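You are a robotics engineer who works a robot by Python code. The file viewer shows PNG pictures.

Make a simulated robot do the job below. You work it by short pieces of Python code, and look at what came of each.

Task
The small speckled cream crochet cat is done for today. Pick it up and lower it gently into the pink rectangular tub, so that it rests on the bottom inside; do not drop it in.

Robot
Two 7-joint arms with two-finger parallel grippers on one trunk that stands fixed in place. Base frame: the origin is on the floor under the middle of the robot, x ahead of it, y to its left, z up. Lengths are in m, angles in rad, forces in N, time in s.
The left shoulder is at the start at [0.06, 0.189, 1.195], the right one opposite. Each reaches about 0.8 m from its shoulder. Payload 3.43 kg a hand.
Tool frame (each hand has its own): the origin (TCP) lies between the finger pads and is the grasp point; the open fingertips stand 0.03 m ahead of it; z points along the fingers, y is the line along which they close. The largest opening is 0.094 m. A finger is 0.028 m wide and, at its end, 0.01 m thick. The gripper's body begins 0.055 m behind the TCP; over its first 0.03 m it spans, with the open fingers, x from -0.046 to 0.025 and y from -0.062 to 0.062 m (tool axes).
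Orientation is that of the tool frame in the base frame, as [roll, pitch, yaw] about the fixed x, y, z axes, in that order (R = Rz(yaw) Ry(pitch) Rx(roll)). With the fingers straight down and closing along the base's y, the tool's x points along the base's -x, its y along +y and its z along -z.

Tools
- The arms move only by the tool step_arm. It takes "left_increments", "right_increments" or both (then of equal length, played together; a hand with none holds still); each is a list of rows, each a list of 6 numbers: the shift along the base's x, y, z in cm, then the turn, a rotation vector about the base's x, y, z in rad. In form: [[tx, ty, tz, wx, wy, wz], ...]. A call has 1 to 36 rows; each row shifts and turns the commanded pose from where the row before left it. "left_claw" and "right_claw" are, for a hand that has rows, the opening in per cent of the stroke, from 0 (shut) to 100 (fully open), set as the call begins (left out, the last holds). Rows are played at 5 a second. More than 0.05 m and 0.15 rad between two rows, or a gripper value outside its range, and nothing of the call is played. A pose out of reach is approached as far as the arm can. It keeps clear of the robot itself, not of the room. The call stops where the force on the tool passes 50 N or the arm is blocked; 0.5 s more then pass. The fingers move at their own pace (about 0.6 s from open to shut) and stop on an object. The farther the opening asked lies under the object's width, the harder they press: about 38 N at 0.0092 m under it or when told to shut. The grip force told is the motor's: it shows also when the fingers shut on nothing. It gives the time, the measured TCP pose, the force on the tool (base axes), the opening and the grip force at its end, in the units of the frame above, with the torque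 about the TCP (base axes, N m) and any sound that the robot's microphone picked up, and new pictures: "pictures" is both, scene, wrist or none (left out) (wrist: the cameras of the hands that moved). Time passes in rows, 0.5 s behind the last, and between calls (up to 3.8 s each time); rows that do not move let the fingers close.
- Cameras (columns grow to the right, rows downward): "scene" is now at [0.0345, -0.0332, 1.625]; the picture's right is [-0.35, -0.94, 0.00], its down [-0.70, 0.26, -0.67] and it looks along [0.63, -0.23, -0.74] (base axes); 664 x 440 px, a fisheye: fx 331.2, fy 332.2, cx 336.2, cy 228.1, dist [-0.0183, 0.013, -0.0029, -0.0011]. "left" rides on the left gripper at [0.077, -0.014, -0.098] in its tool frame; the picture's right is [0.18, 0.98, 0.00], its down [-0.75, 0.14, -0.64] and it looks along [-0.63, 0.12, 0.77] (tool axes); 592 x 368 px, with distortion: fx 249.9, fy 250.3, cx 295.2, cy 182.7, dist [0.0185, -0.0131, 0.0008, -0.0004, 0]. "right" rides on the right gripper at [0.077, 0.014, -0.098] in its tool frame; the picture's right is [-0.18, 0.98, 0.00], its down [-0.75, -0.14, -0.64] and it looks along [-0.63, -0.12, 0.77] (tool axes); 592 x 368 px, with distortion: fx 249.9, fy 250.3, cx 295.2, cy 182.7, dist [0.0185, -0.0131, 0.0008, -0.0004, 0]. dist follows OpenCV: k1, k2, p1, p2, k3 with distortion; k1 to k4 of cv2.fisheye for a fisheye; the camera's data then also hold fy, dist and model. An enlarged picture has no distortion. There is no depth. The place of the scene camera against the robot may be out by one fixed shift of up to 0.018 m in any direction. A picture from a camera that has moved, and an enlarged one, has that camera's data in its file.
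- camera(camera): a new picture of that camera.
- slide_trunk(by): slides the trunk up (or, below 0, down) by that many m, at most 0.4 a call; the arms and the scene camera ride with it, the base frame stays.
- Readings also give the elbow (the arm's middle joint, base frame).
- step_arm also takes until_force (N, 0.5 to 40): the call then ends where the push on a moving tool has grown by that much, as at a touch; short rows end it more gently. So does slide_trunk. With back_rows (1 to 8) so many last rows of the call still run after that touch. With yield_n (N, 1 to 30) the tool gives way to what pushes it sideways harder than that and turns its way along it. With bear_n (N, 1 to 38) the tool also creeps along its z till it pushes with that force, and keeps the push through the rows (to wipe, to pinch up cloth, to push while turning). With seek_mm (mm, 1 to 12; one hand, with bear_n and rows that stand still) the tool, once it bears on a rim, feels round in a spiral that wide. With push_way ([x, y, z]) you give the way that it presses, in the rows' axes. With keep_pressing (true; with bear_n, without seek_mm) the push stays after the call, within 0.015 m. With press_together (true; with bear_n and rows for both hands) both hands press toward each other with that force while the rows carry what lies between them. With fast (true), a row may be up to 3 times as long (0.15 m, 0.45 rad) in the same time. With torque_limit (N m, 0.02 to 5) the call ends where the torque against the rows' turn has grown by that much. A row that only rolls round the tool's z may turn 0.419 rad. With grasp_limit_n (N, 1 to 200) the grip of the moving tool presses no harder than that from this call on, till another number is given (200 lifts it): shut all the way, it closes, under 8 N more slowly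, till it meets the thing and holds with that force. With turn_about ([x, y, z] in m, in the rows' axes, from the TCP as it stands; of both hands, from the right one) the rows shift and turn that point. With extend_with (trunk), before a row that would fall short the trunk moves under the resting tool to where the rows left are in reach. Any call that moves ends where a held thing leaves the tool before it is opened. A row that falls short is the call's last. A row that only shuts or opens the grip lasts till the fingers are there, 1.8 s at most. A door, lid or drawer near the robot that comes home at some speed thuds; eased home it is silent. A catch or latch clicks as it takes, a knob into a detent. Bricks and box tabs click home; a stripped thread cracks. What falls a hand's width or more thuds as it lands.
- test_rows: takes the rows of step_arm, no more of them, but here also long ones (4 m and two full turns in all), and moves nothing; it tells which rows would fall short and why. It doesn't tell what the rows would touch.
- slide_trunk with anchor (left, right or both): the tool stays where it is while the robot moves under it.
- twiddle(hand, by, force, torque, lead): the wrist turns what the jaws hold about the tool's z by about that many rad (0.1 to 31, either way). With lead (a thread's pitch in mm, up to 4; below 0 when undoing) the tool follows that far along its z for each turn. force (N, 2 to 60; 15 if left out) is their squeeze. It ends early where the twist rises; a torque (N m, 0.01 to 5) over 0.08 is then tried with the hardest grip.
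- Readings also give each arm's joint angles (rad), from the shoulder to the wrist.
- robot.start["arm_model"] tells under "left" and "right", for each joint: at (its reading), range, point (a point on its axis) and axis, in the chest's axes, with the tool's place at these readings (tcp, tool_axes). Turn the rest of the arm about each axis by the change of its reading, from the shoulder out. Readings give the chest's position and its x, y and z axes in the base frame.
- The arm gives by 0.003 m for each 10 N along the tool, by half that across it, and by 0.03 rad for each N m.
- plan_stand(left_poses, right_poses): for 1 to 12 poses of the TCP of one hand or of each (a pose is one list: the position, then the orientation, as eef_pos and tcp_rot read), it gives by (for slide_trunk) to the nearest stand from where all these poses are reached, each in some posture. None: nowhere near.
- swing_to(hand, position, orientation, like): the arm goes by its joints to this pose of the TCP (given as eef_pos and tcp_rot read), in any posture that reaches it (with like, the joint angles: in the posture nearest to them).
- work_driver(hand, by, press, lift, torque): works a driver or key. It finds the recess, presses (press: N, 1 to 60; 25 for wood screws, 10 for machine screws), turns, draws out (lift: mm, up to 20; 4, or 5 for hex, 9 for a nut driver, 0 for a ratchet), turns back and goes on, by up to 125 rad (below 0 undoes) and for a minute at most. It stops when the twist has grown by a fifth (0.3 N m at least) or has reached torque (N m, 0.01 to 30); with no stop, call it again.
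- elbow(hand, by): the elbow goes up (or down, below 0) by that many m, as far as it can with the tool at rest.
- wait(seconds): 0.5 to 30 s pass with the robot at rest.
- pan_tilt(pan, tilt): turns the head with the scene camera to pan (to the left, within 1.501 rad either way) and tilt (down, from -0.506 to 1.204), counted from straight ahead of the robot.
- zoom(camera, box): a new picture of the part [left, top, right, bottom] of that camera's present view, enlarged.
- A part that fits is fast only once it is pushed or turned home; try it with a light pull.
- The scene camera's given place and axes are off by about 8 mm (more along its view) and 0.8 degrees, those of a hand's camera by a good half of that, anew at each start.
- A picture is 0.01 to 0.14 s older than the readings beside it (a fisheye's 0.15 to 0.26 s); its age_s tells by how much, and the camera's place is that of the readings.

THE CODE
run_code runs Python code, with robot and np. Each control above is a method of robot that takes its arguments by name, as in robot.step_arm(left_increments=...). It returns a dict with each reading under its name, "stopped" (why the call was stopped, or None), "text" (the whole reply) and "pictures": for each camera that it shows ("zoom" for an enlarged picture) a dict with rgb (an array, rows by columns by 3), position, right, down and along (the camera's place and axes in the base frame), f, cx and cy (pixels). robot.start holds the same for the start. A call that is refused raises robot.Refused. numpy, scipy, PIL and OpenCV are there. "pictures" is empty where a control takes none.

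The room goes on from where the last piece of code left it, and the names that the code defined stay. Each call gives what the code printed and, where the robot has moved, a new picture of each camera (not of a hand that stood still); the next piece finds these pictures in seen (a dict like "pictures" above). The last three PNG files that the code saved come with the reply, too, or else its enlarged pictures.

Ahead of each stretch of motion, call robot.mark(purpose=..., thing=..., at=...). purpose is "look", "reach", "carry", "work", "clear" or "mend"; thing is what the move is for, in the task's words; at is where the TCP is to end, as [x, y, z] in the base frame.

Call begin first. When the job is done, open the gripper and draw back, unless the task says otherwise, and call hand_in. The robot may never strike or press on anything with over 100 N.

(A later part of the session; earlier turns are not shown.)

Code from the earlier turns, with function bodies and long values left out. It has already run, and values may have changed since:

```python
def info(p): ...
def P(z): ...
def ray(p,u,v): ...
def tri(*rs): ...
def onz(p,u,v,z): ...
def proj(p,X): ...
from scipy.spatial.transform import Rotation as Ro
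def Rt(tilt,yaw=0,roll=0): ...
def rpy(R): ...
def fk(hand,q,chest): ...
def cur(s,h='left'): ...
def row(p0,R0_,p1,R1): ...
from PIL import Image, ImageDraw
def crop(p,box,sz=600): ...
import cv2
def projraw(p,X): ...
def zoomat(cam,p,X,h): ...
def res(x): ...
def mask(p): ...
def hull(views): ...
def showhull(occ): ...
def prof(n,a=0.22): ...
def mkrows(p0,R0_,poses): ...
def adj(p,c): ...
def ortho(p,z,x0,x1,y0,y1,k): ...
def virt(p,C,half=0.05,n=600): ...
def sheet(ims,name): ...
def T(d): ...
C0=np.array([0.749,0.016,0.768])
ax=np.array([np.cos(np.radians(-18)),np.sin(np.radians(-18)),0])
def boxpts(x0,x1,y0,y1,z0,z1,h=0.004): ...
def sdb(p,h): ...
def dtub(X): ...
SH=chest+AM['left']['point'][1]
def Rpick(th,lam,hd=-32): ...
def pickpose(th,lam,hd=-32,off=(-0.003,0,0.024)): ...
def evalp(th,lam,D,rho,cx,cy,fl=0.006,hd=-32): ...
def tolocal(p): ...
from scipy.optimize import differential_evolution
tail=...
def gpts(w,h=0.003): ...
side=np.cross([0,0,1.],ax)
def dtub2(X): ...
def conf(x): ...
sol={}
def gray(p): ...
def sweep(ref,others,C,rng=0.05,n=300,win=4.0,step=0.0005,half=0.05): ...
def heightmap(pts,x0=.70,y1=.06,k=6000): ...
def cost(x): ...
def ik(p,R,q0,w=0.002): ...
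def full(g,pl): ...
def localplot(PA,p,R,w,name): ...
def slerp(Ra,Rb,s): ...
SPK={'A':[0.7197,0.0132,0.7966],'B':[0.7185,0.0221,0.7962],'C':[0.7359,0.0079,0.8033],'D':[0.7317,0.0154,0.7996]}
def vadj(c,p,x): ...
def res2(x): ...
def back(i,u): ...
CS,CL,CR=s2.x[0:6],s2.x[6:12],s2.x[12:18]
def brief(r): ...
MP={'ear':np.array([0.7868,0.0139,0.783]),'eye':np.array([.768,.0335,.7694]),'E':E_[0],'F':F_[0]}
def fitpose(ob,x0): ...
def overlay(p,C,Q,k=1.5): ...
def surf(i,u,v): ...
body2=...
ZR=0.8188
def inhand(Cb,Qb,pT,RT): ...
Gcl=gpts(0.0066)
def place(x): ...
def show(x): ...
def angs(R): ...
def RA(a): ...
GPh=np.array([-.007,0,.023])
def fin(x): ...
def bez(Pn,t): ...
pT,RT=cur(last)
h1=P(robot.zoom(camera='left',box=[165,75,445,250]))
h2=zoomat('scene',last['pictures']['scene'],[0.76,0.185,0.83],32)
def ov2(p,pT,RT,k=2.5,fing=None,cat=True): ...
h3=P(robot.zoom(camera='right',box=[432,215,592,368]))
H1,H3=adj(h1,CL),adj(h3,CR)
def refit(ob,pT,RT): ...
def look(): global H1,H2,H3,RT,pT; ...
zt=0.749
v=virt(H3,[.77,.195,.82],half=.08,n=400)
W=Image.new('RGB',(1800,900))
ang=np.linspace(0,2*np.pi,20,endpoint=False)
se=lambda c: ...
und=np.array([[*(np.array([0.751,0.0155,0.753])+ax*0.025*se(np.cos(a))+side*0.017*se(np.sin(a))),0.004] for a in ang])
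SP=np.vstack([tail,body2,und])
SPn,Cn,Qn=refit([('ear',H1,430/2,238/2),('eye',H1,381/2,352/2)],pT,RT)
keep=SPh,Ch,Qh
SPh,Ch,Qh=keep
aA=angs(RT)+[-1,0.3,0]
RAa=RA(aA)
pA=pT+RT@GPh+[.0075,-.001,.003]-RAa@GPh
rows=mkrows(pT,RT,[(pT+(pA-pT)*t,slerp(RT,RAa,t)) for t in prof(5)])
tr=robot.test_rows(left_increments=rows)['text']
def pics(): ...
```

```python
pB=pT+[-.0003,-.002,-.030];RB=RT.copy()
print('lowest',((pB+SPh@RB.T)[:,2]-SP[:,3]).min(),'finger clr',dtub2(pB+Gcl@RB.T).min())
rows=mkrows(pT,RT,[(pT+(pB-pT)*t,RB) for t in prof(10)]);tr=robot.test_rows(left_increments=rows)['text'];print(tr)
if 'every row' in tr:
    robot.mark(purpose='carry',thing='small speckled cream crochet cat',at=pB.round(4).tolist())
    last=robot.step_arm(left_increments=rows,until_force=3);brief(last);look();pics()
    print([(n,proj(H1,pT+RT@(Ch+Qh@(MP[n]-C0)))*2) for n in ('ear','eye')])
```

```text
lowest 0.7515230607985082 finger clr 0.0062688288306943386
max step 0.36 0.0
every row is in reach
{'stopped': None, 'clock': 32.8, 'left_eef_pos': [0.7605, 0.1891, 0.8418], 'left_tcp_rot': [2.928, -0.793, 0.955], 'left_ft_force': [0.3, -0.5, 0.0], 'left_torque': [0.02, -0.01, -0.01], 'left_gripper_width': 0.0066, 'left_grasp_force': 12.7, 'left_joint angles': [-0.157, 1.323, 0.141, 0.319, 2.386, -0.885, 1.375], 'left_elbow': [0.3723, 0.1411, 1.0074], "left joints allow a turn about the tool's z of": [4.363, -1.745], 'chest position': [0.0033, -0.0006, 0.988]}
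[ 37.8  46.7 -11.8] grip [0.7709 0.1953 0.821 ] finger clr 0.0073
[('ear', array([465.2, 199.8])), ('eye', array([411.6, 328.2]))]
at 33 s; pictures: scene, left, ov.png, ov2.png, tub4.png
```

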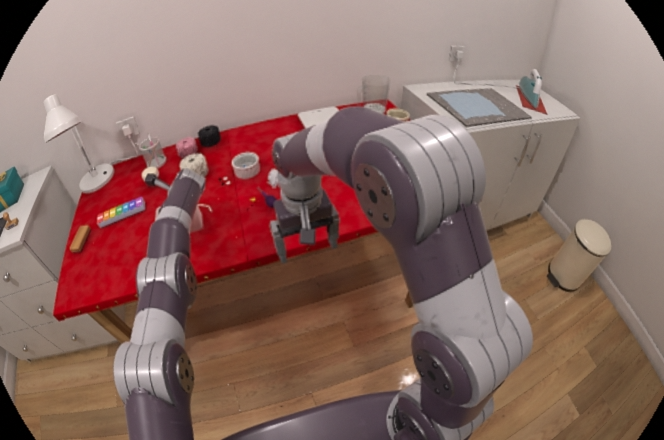

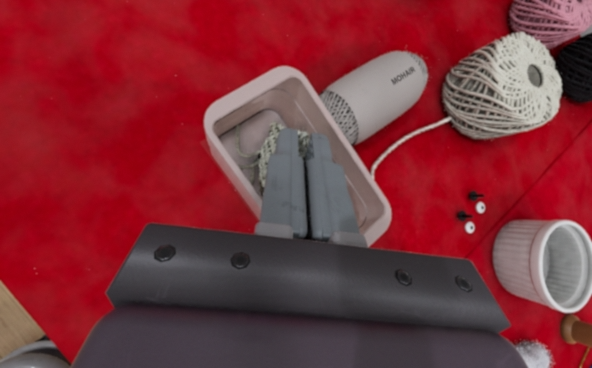

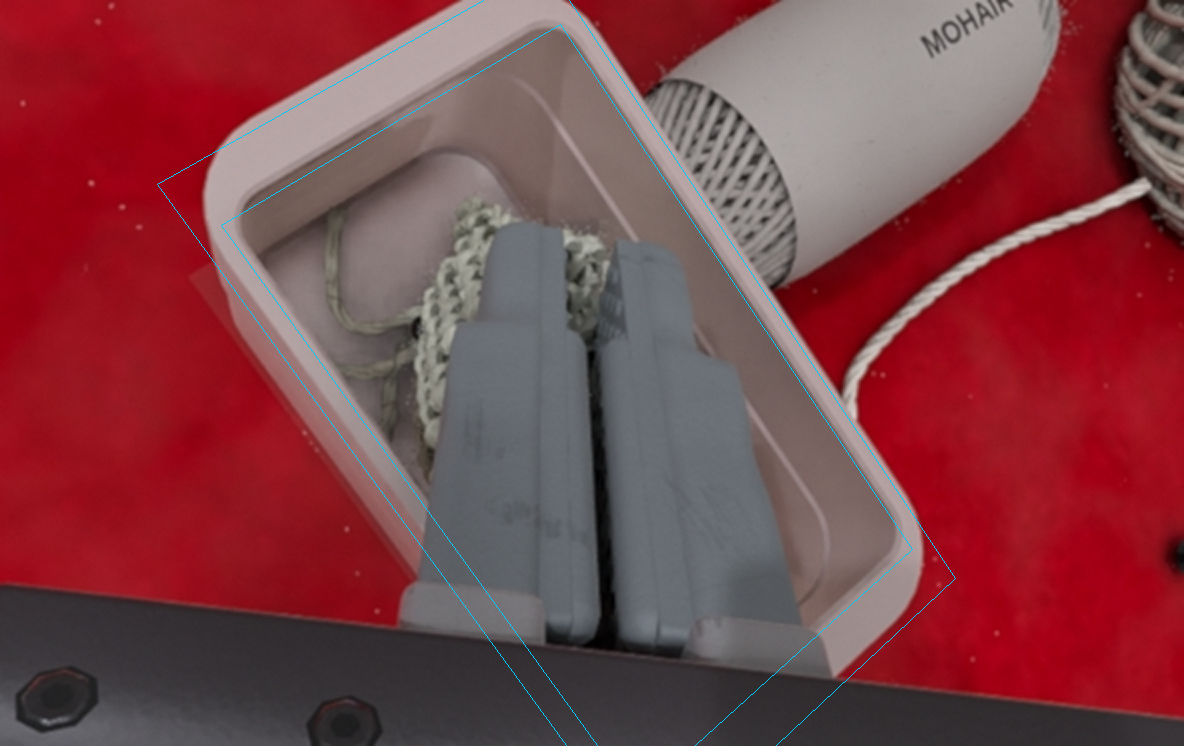

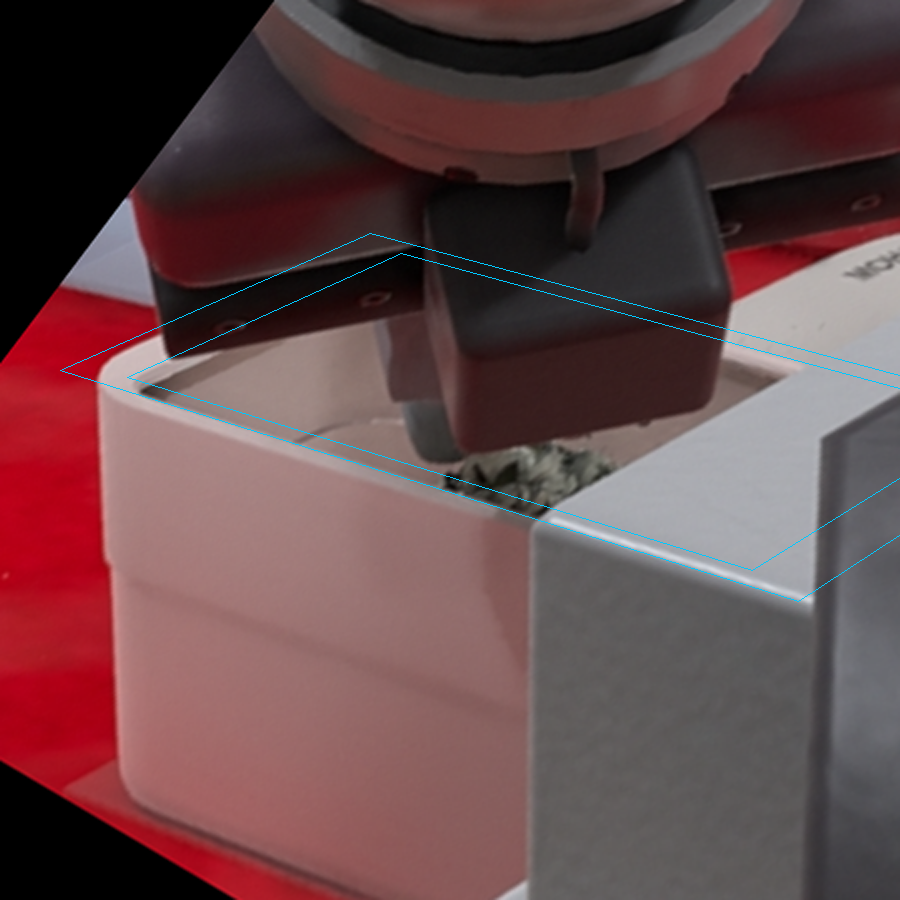

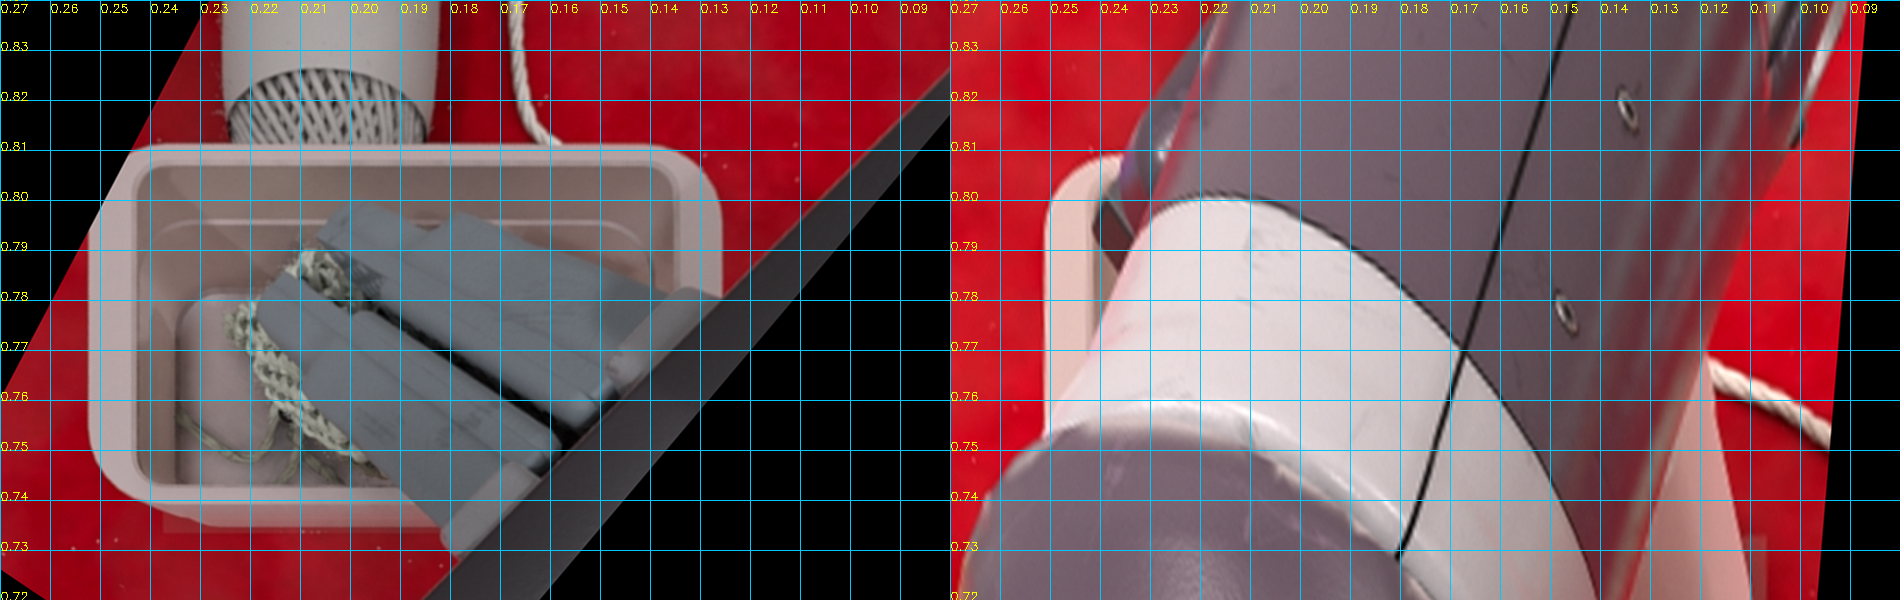

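```python
Gop=gpts(0.021);print('r now',np.linalg.norm(pT-.205*RT[:,2]-SH))
for hm in (28,31,34):
  for rm in (-5,3,10):
    o=differential_evolution(lambda x:(lambda c:x[5]+5*max(0,.003-c['fc'])+5*max(0,c['r']-.592))(fin(x)),[(hm,50),(35,60),(-15,rm),(.768,.774),(.17,.178),(.79,.82)],seed=1,maxiter=100,popsize=10,polish=False,tol=1e-5)
    c=fin(o.x);X=c['p']+SPh@c['R'].T;sol['f',hm,rm]=o.x
    print(o.x.round(4),{k:np.round(v,4) for k,v in c.items() if k!='R'},'root',X[4].round(4),'near',(X[:,0]-SP[:,3]).min().round(4),'far',(X[:,0]+SP[:,3]).max().round(4),'low',(X[:,2]-SP[:,3]).min().round(4))
```

```text
r now 0.5902707720352048
[28.0077 41.0442 -5.0343  0.774   0.1778  0.8112] {'p': array([0.765 , 0.1738, 0.8331]), 'fc': np.float64(0.003), 'fcl': np.float64(0.0064), 'r': np.float64(0.592)} root [0.7565 0.1689 0.802 ] near 0.748 far 0.8071 low 0.7403
[28.0054 41.2718  2.9885  0.774   0.1778  0.8065] {'p': array([0.7654, 0.1728, 0.8284]), 'fc': np.float64(0.003), 'fcl': np.float64(0.0054), 'r': np.float64(0.592)} root [0.7553 0.1716 0.7973] near 0.7461 far 0.806 low 0.7353
[28.0015 41.4579  9.9928  0.774   0.1779  0.802 ] {'p': array([0.7657, 0.1721, 0.8238]), 'fc': np.float64(0.003), 'fcl': np.float64(0.0046), 'r': np.float64(0.592)} root [0.7546 0.1741 0.7932] near 0.745 far 0.8053 low 0.7308
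[31.0066 40.6293 -5.0068  0.7683  0.1778  0.8142] {'p': array([0.7597, 0.1734, 0.8362]), 'fc': np.float64(0.003), 'fcl': np.float64(0.0038), 'r': np.float64(0.592)} root [0.7513 0.168  0.8051] near 0.7425 far 0.8008 low 0.7431
[31.0026 43.2595  2.9916  0.774   0.1779  0.8083] {'p': array([0.765 , 0.1721, 0.8299]), 'fc': np.float64(0.003), 'fcl': np.float64(0.0054), 'r': np.float64(0.592)} root [0.756  0.1709 0.7985] near 0.7473 far 0.8069 low 0.7381
[31.002  43.5043  9.9977  0.774   0.1779  0.8042] {'p': array([0.7653, 0.1713, 0.8256]), 'fc': np.float64(0.003), 'fcl': np.float64(0.0046), 'r': np.float64(0.592)} root [0.7551 0.1732 0.7947] near 0.7459 far 0.8061 low 0.7339
[34.0004 43.0608 -5.0403  0.769   0.1779  0.815 ] {'p': array([0.7598, 0.1725, 0.8365]), 'fc': np.float64(0.003), 'fcl': np.float64(0.0038), 'r': np.float64(0.592)} root [0.7528 0.1674 0.8051] near 0.7448 far 0.8027 low 0.7451
[34.0312 45.8034  2.9865  0.774   0.1779  0.8106] {'p': array([0.7646, 0.1711, 0.8316]), 'fc': np.float64(0.003), 'fcl': np.float64(0.0057), 'r': np.float64(0.592)} root [0.7567 0.1702 0.7999] near 0.7487 far 0.808 low 0.7416
[34.0057 46.0728  9.9913  0.774   0.178   0.8063] {'p': array([0.7649, 0.1704, 0.8272]), 'fc': np.float64(0.003), 'fcl': np.float64(0.0048), 'r': np.float64(0.592)} root [0.7557 0.1725 0.796 ] near 0.7471 far 0.8071 low 0.7374
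at 33 s; pictures: none, as the robot has not moved
```

```python
xF=sol['f',31,10].copy();xF[3]-=.0005;xF[5]+=.0005;x0_=np.r_[angs(RT),pT+RT@GPh]
cs=[fin(x0_+(xF-x0_)*t) for t in prof(10)];print([(round(float(c['fcl']),4),round(float(c['r']),4)) for c in cs])
rows=mkrows(pT,RT,[(c['p'],c['R']) for c in cs]);tr=robot.test_rows(left_increments=rows)['text'];print(tr)
if 'every row' in tr:
    robot.mark(purpose='carry',thing='small speckled cream crochet cat',at=cs[-1]['p'].round(4).tolist())
    last=robot.step_arm(left_increments=rows+[[0]*6]*2,until_force=3);brief(last);look();pics()
    print([(n,proj(H1,pT+RT@(Ch+Qh@(MP[n]-C0)))*2) for n in ('ear','eye')])
```

```text
[(0.007, 0.5903), (0.0062, 0.5903), (0.0056, 0.5903), (0.0053, 0.5904), (0.0051, 0.5906), (0.0048, 0.5907), (0.0047, 0.5909), (0.0046, 0.5912), (0.0046, 0.5914), (0.0046, 0.5915)]
max step 0.29 0.056
every row is in reach
{'stopped': None, 'clock': 35.4, 'left_eef_pos': [0.7651, 0.1706, 0.8275], 'left_tcp_rot': [-2.976, -0.751, 0.307], 'left_ft_force': [0.8, -0.1, 0.7], 'left_mean force': [-0.5, 0.13, 0.32], 'left_torque': [-0.01, -0.04, -0.02], 'left_gripper_width': 0.0066, 'left_grasp_force': 12.6, 'left_joint angles': [-0.157, 1.372, 0.038, 0.41, 2.471, -0.808, 0.874], 'left_elbow': [0.3735, 0.1396, 1.0118], "left joints allow a turn about the tool's z of": [3.84, -2.269], 'chest position': [0.0032, -0.0006, 0.988]}
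[31.4 43.9 10. ] grip [0.7738 0.1773 0.8061] finger clr 0.0057
[('ear', array([474. , 201.2])), ('eye', array([420.6, 330.4]))]
at 35 s; pictures: scene, left, ov.png, ov2.png, tub4.png
```

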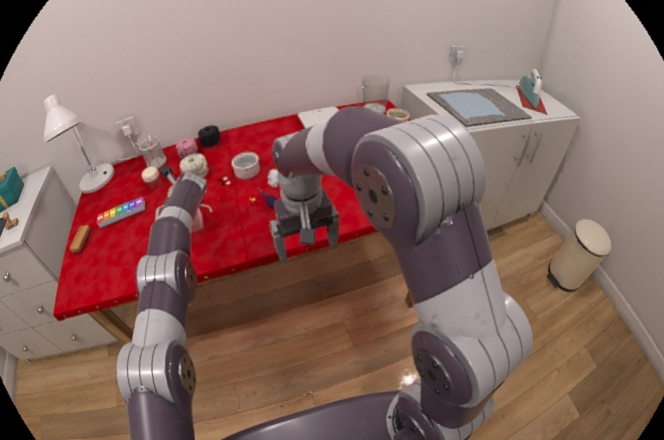

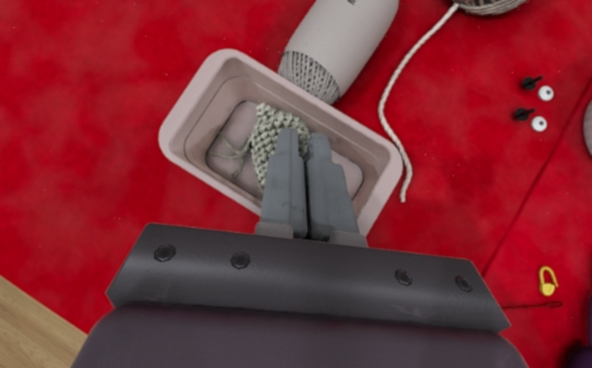

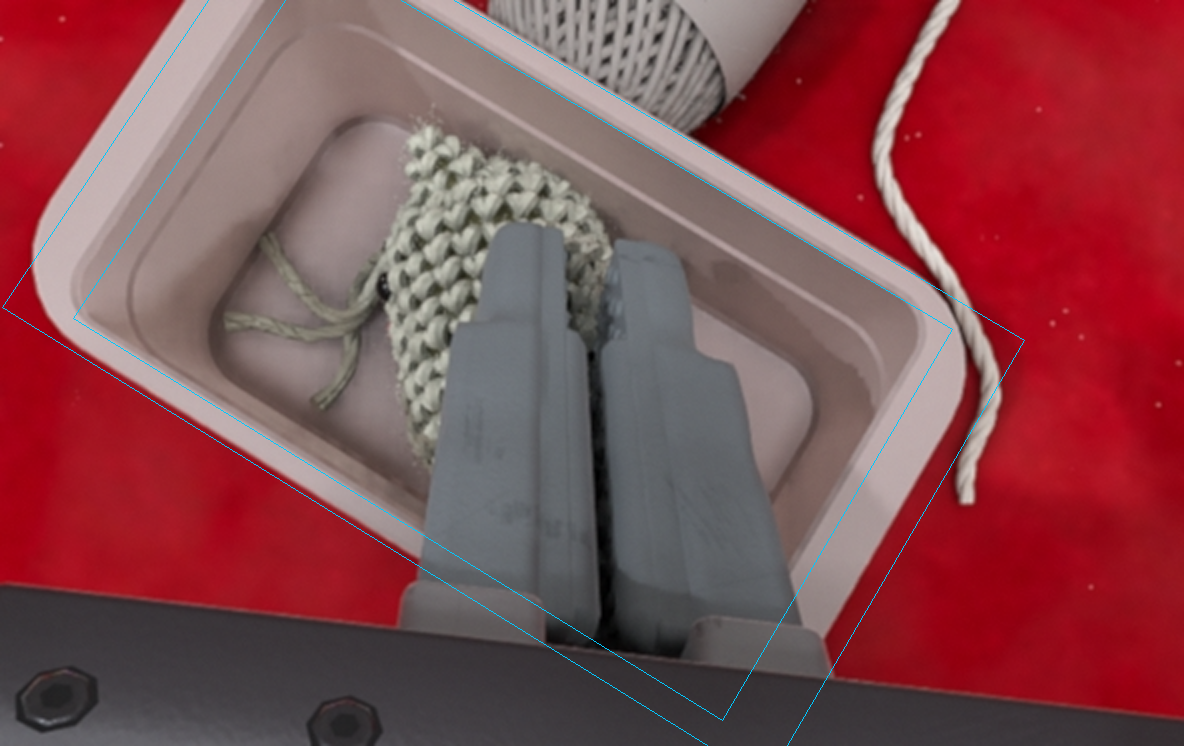

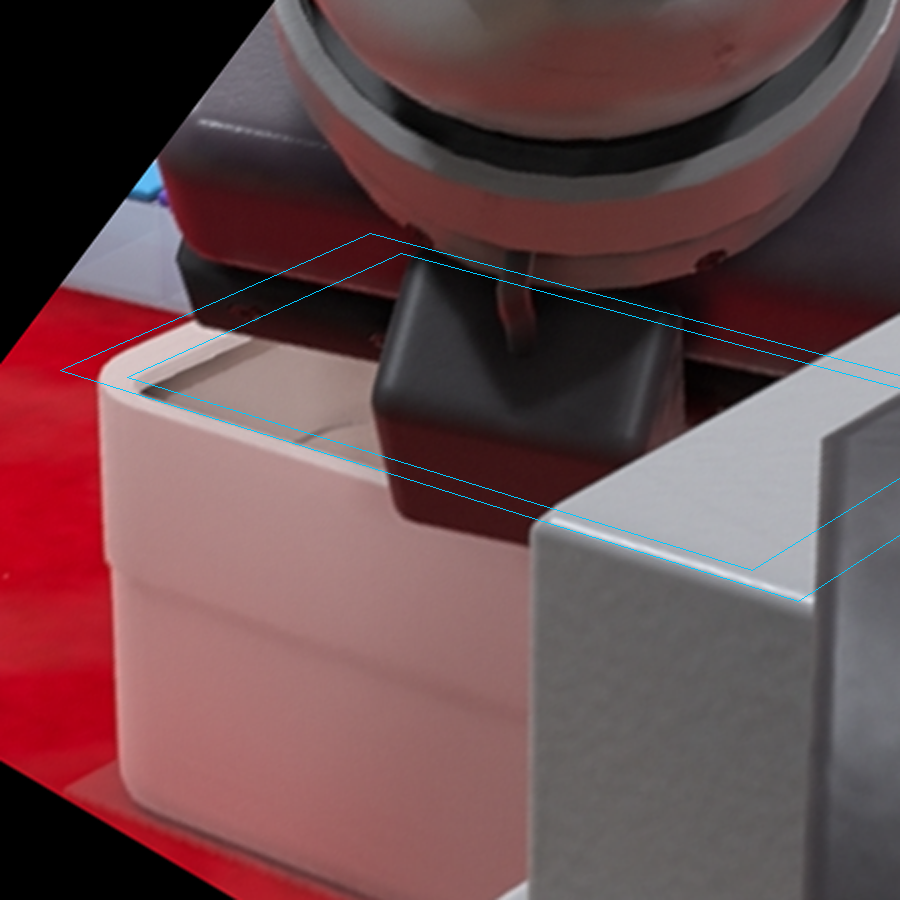

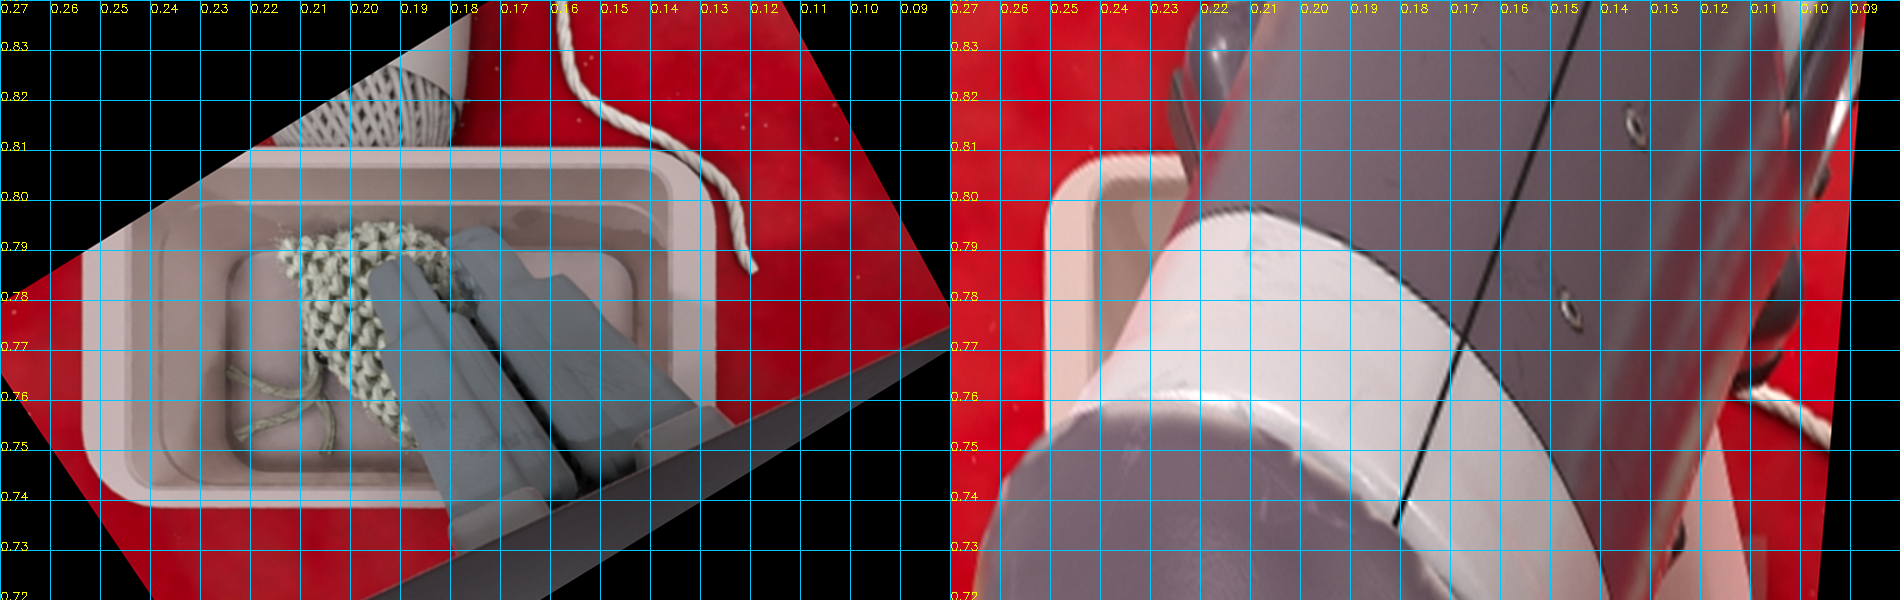

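```python
SPn,Cn,Qn=refit([('ear',H1,426/2,136/2),('eye',H1,385/2,288/2)],pT,RT)
X=pT+SPn@RT.T;a=RT@Qn@ax
print((pT+RT@Cn).round(4),np.degrees([np.arctan2(a[1],a[0]),-np.arcsin(a[2])]).round(1),'near',(X[:,0]-SP[:,3]).min().round(4),'far',(X[:,0]+SP[:,3]).max().round(4),'underside',(X[11:,2]-SP[11:,3]).round(3))
for w in (.016,.02,.024,.028): print(w,dtub2(pT+gpts(w)@RT.T).min().round(4))
```

```text
[ 0.0006 -0.0004  0.0003  0.1596  0.2248  0.017 ] 1.8810033896702323
[0.779  0.1923 0.7779] [42.8 25.2] near 0.7474 far 0.8104 underside [0.749 0.75  0.751 0.753 0.756 0.76  0.764 0.767 0.769 0.77  0.77  0.769 0.768 0.766 0.763 0.759 0.755 0.752 0.75  0.749]
0.016 0.0044
0.02 0.004
0.024 0.0038
0.028 0.0031
at 35 s; pictures: none, as the robot has not moved
```

```python
pOut=np.array([0.665,0.165,0.945])
robot.mark(purpose='clear',thing='small speckled cream crochet cat',at=pOut.tolist())
last=robot.step_arm(left_increments=[[0]*6],left_claw=26);print(last['text']);look();pics()
```

```text
clock: 36.7
left_eef_pos: [0.7646, 0.1706, 0.8271]
left_tcp_rot: [-2.973, -0.748, 0.305]
left_ft_force: [-0.7, 0.4, -0.1]
left_mean force: [-0.12, 0.0, -0.06]
left_torque: [-0.01, 0.0, 0.01]
left_gripper_width: 0.0246
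left_grasp_force: 0.1
left_joint angles: [-0.157, 1.365, 0.045, 0.417, 2.47, -0.805, 0.878]
left_elbow: [0.3736, 0.1391, 1.0124]
right_eef_pos: [0.4455, -0.1154, 0.9272]
right_tcp_rot: [-3.14, -0.002, -3.141]
right_ft_force: [0.2, 0.0, -0.4]
right_mean force: [0.11, 0.12, 0.3]
right_torque: [0.01, 0.01, 0.01]
right_gripper_width: 0.0941
right_grasp_force: 0.0
right_joint angles: [-0.187, 0.201, 0.374, 1.593, 0.0, 0.972, 0.188]
right_elbow: [0.2061, -0.16, 1.2585]
left joints allow a turn about the tool's z of: [3.84, -2.269]
trunk travel left (down, up): [-0.557, 0.433]
chest position: [0.0033, -0.0006, 0.988]
chest axes: [[1.0, 0.0, -0.0024], [0.0, 1.0, 0.0001], [0.0024, -0.0001, 1.0]]
head pan, tilt: [-0.356, 0.834]
[31.5 43.7 10.3] grip [0.7733 0.1774 0.8057] finger clr 0.0031
at 37 s; pictures: scene, left, ov.png, ov2.png, tub4.png
```

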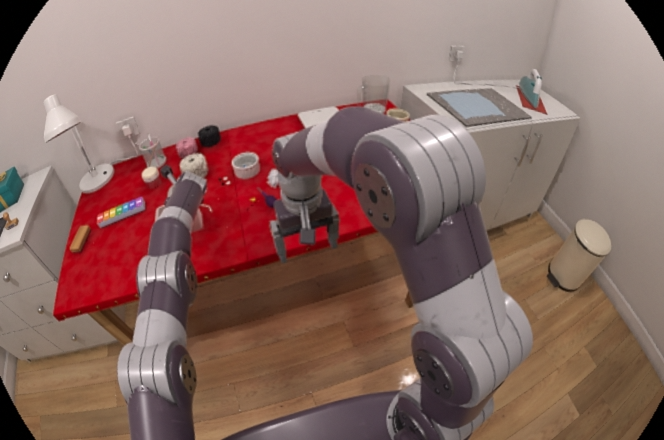

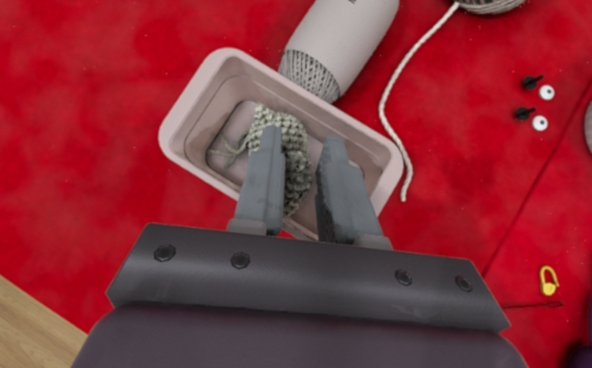

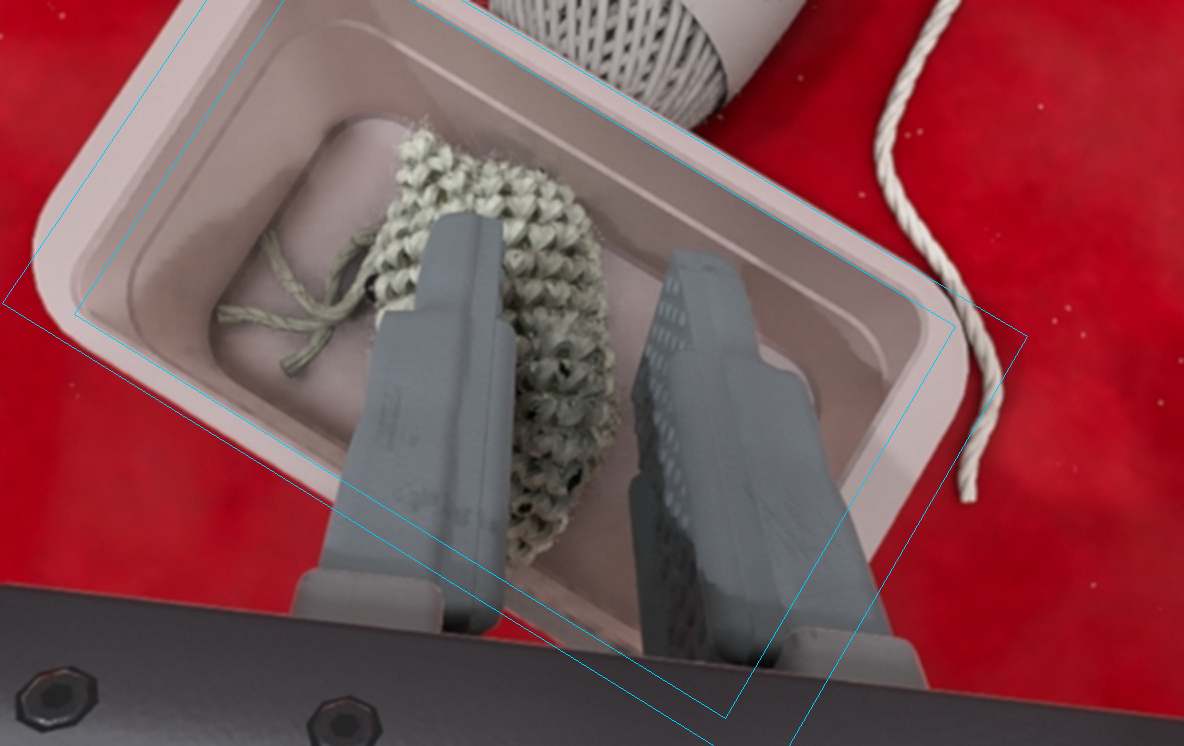

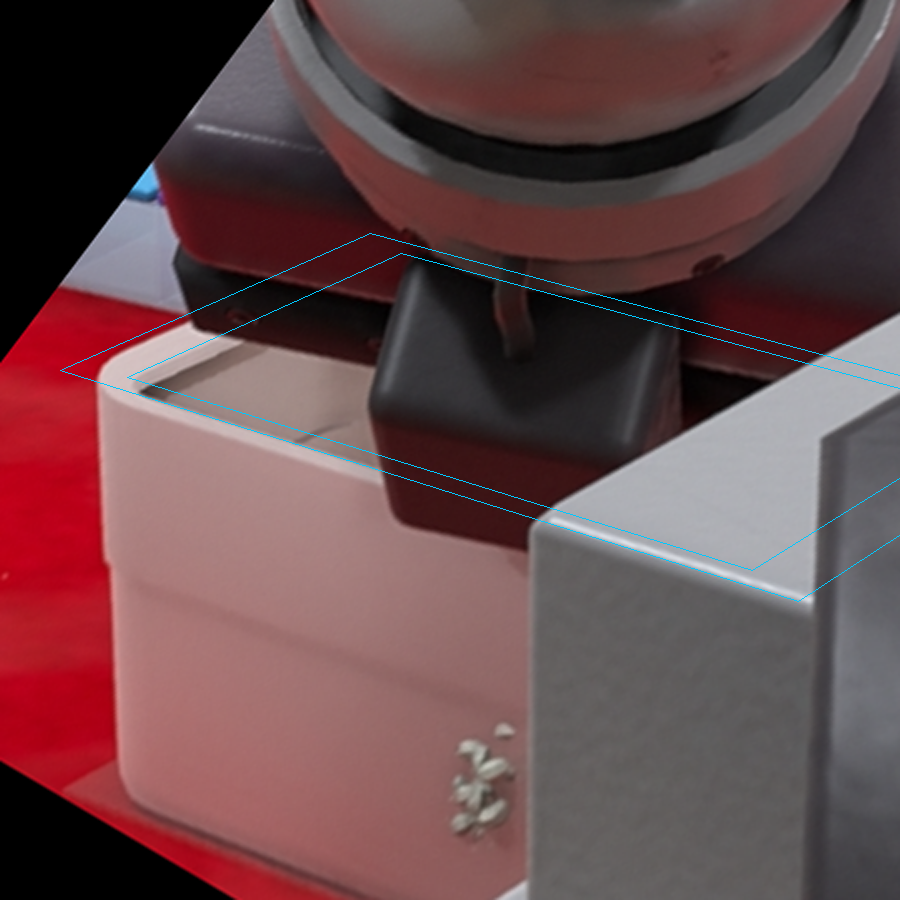

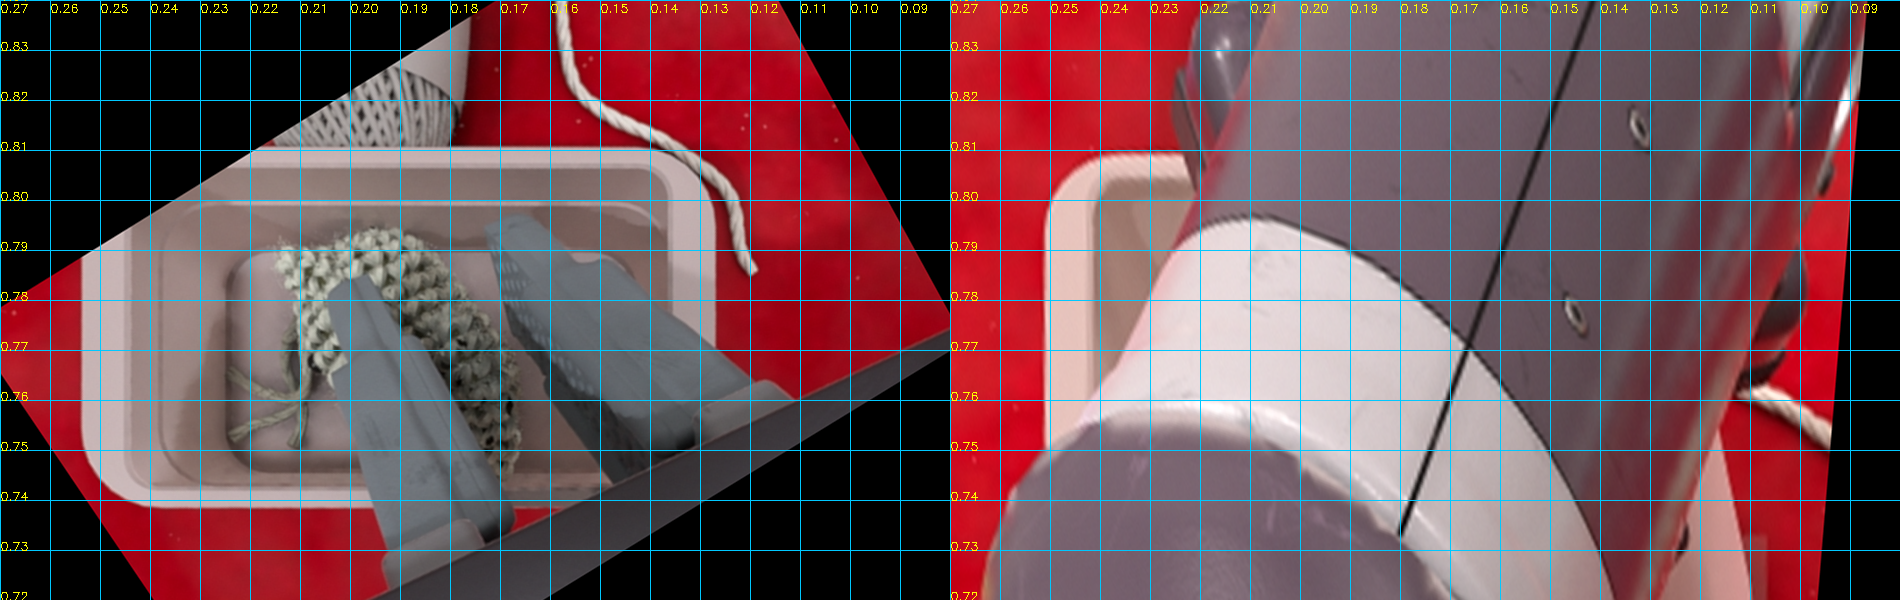

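```python
for k in 'ABCD': MP[k]=np.array(SPK[k])
v=virt(H3,[.765,.2,.81],half=.065,n=450)
for uv in ((480,785),(503,732),(462,825)):
    o,d=ray(v,uv[0]/2,uv[1]/2);print('on wall',(o+d*(0.738-o[0])/d[0]).round(4))
k1=adj(P(robot.zoom(camera='left',box=[195,90,385,235])),CL)
Cf,Qf=fitpose([('ear',H1,420/2,142/2),('eye',H1,374/2,290/2),('A',H1,576/2,483/2),('B',H1,526/2,510/2),('C',H1,563/2,352/2)],np.r_[.777,.19,.773,0,0,1.05])
X=Cf+(SP[:,:3]-C0)@Qf.T;print(X[:11].round(4),(X[11:,2]-SP[11:,3]).round(3))
Image.fromarray(overlay(k1,Cf,Qf,2.5)).save('ov.png')
Image.fromarray(np.uint8(255*(cv2.resize(np.uint8(k1['rgb']),None,fx=2.5,fy=2.5,interpolation=cv2.INTER_CUBIC)/255)**.6)).save('k1.png')
```

```text
on wall [0.738  0.1742 0.7754]
on wall [0.738  0.1703 0.7849]
on wall [0.738  0.1773 0.768 ]
C [0.7732 0.1916 0.7784] heading 36.7 pitch 3.9 up [0.03 0.07 1.  ] rms 0.53
[[0.7756 0.179  0.8067]
 [0.7676 0.1747 0.806 ]
 [0.7575 0.1724 0.8021]
 [0.7485 0.1726 0.7955]
 [0.7437 0.1725 0.7847]
 [0.7653 0.1848 0.7776]
 [0.7745 0.1917 0.7768]
 [0.7851 0.1989 0.7759]
 [0.7945 0.2193 0.7888]
 [0.8055 0.2059 0.7682]
 [0.7667 0.1736 0.7728]] [0.758 0.757 0.757 0.758 0.758 0.759 0.759 0.76  0.76  0.761 0.761 0.761 0.761 0.761 0.76  0.76  0.759 0.759 0.758 0.758]
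at 37 s; pictures: ov.png, k1.png
```

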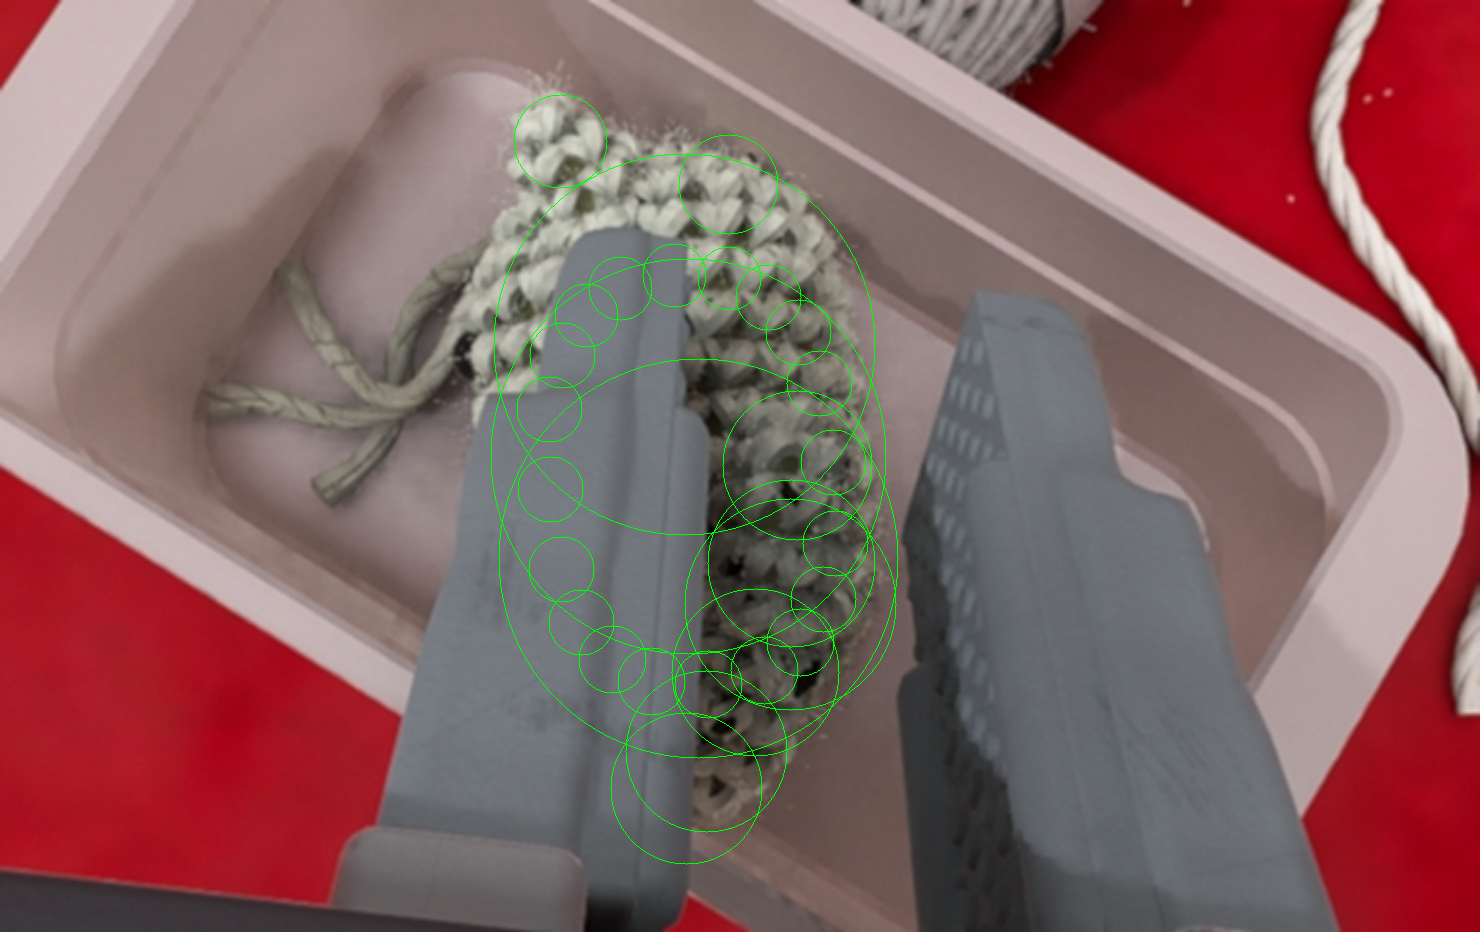

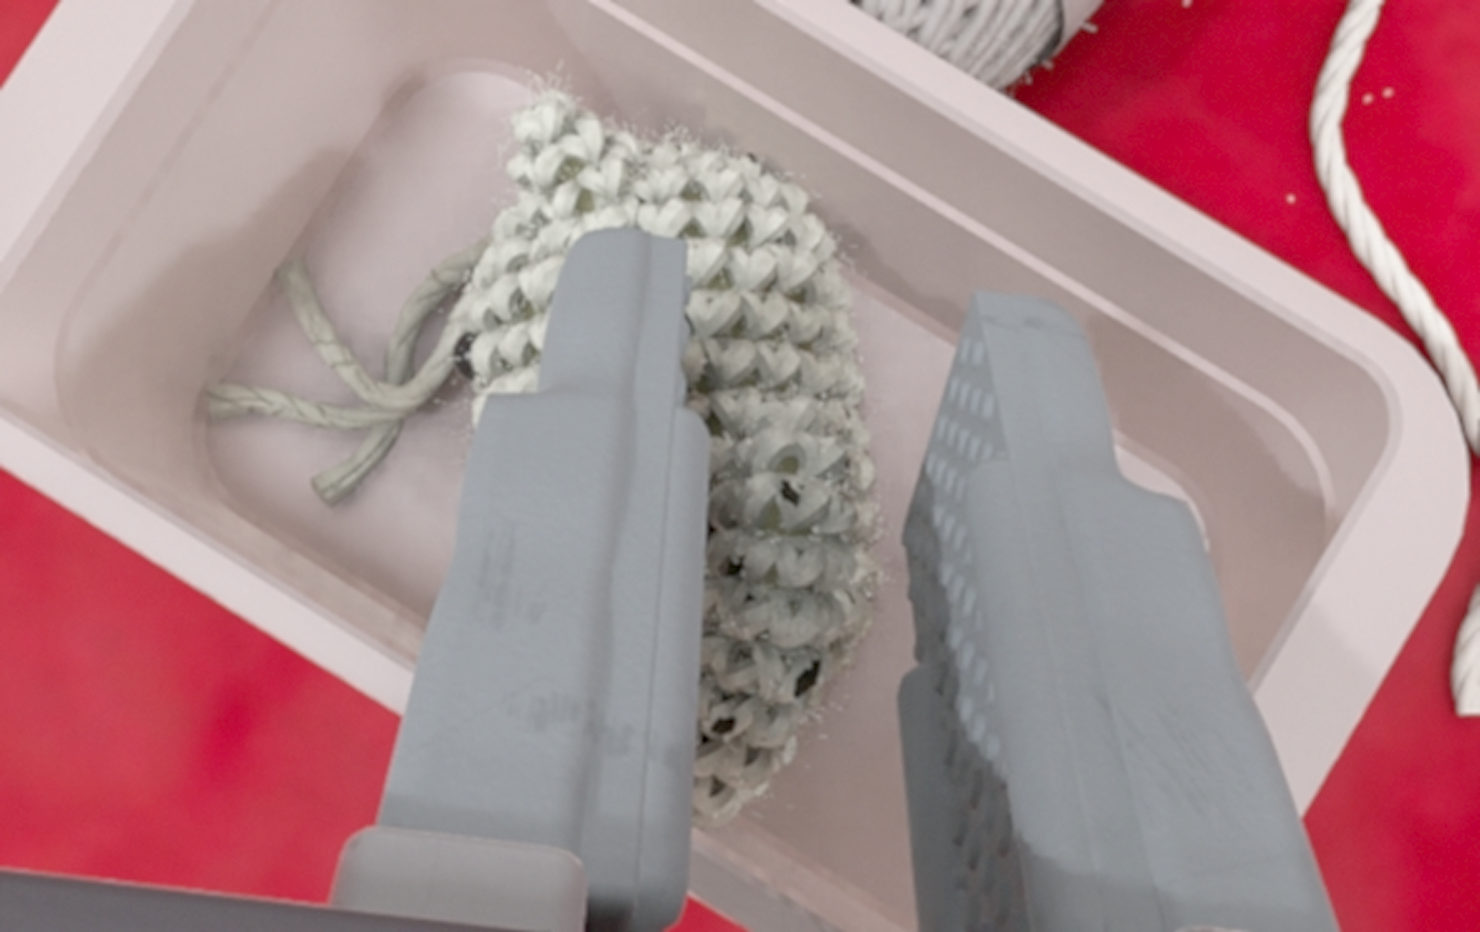

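```python
K1=H1
p1=pT+[-.022,-.004,.05];poses=[(pT+(p1-pT)*t,RT) for t in prof(7)]
print([float(dtub2(p+gpts(.0246)@R.T).min().round(4)) for p,R in poses])
rows=mkrows(pT,RT,poses);tr=robot.test_rows(left_increments=rows)['text'];print(tr)
if 'every row' in tr:
    last=robot.step_arm(left_increments=rows);brief(last);look()
    k2=adj(P(robot.zoom(camera='left',box=[175,50,395,190])),CL)
    print([(n,proj(k2,Cf+Qf@(MP[n]-C0))*2.5) for n in ('ear','eye','A','B','C')])
    Image.fromarray(cv2.resize(np.uint8(k2['rgb']),None,fx=2.5,fy=2.5,interpolation=cv2.INTER_CUBIC)).save('k2.png')
```

```text
[0.004, 0.0083, 0.0107, 0.0132, 0.0186, 0.0256, 0.0292]
max step 0.92 0.0
every row is in reach
{'stopped': None, 'clock': 38.3, 'left_eef_pos': [0.7417, 0.168, 0.8772], 'left_tcp_rot': [-2.974, -0.75, 0.305], 'left_ft_force': [-0.7, 0.2, 0.0], 'left_torque': [-0.05, 0.01, 0.0], 'left_gripper_width': 0.0246, 'left_grasp_force': 0.1, 'left_joint angles': [-0.168, 1.038, 0.232, 0.632, 2.416, -0.754, 0.958], 'left_elbow': [0.3546, 0.1393, 1.0826], "left joints allow a turn about the tool's z of": [4.014, -2.094], 'chest position': [0.0031, -0.0006, 0.988]}
[31.4 43.8 10.2] grip [0.7504 0.1748 0.8558] finger clr 0.0292
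[('ear', array([692.75, 361.5 ])), ('eye', array([623.5 , 579.25])), ('A', array([904.75, 800.5 ])), ('B', array([839.25, 840.  ])), ('C', array([892.25, 644.25]))]
at 38 s; pictures: scene, left, k2.png
```

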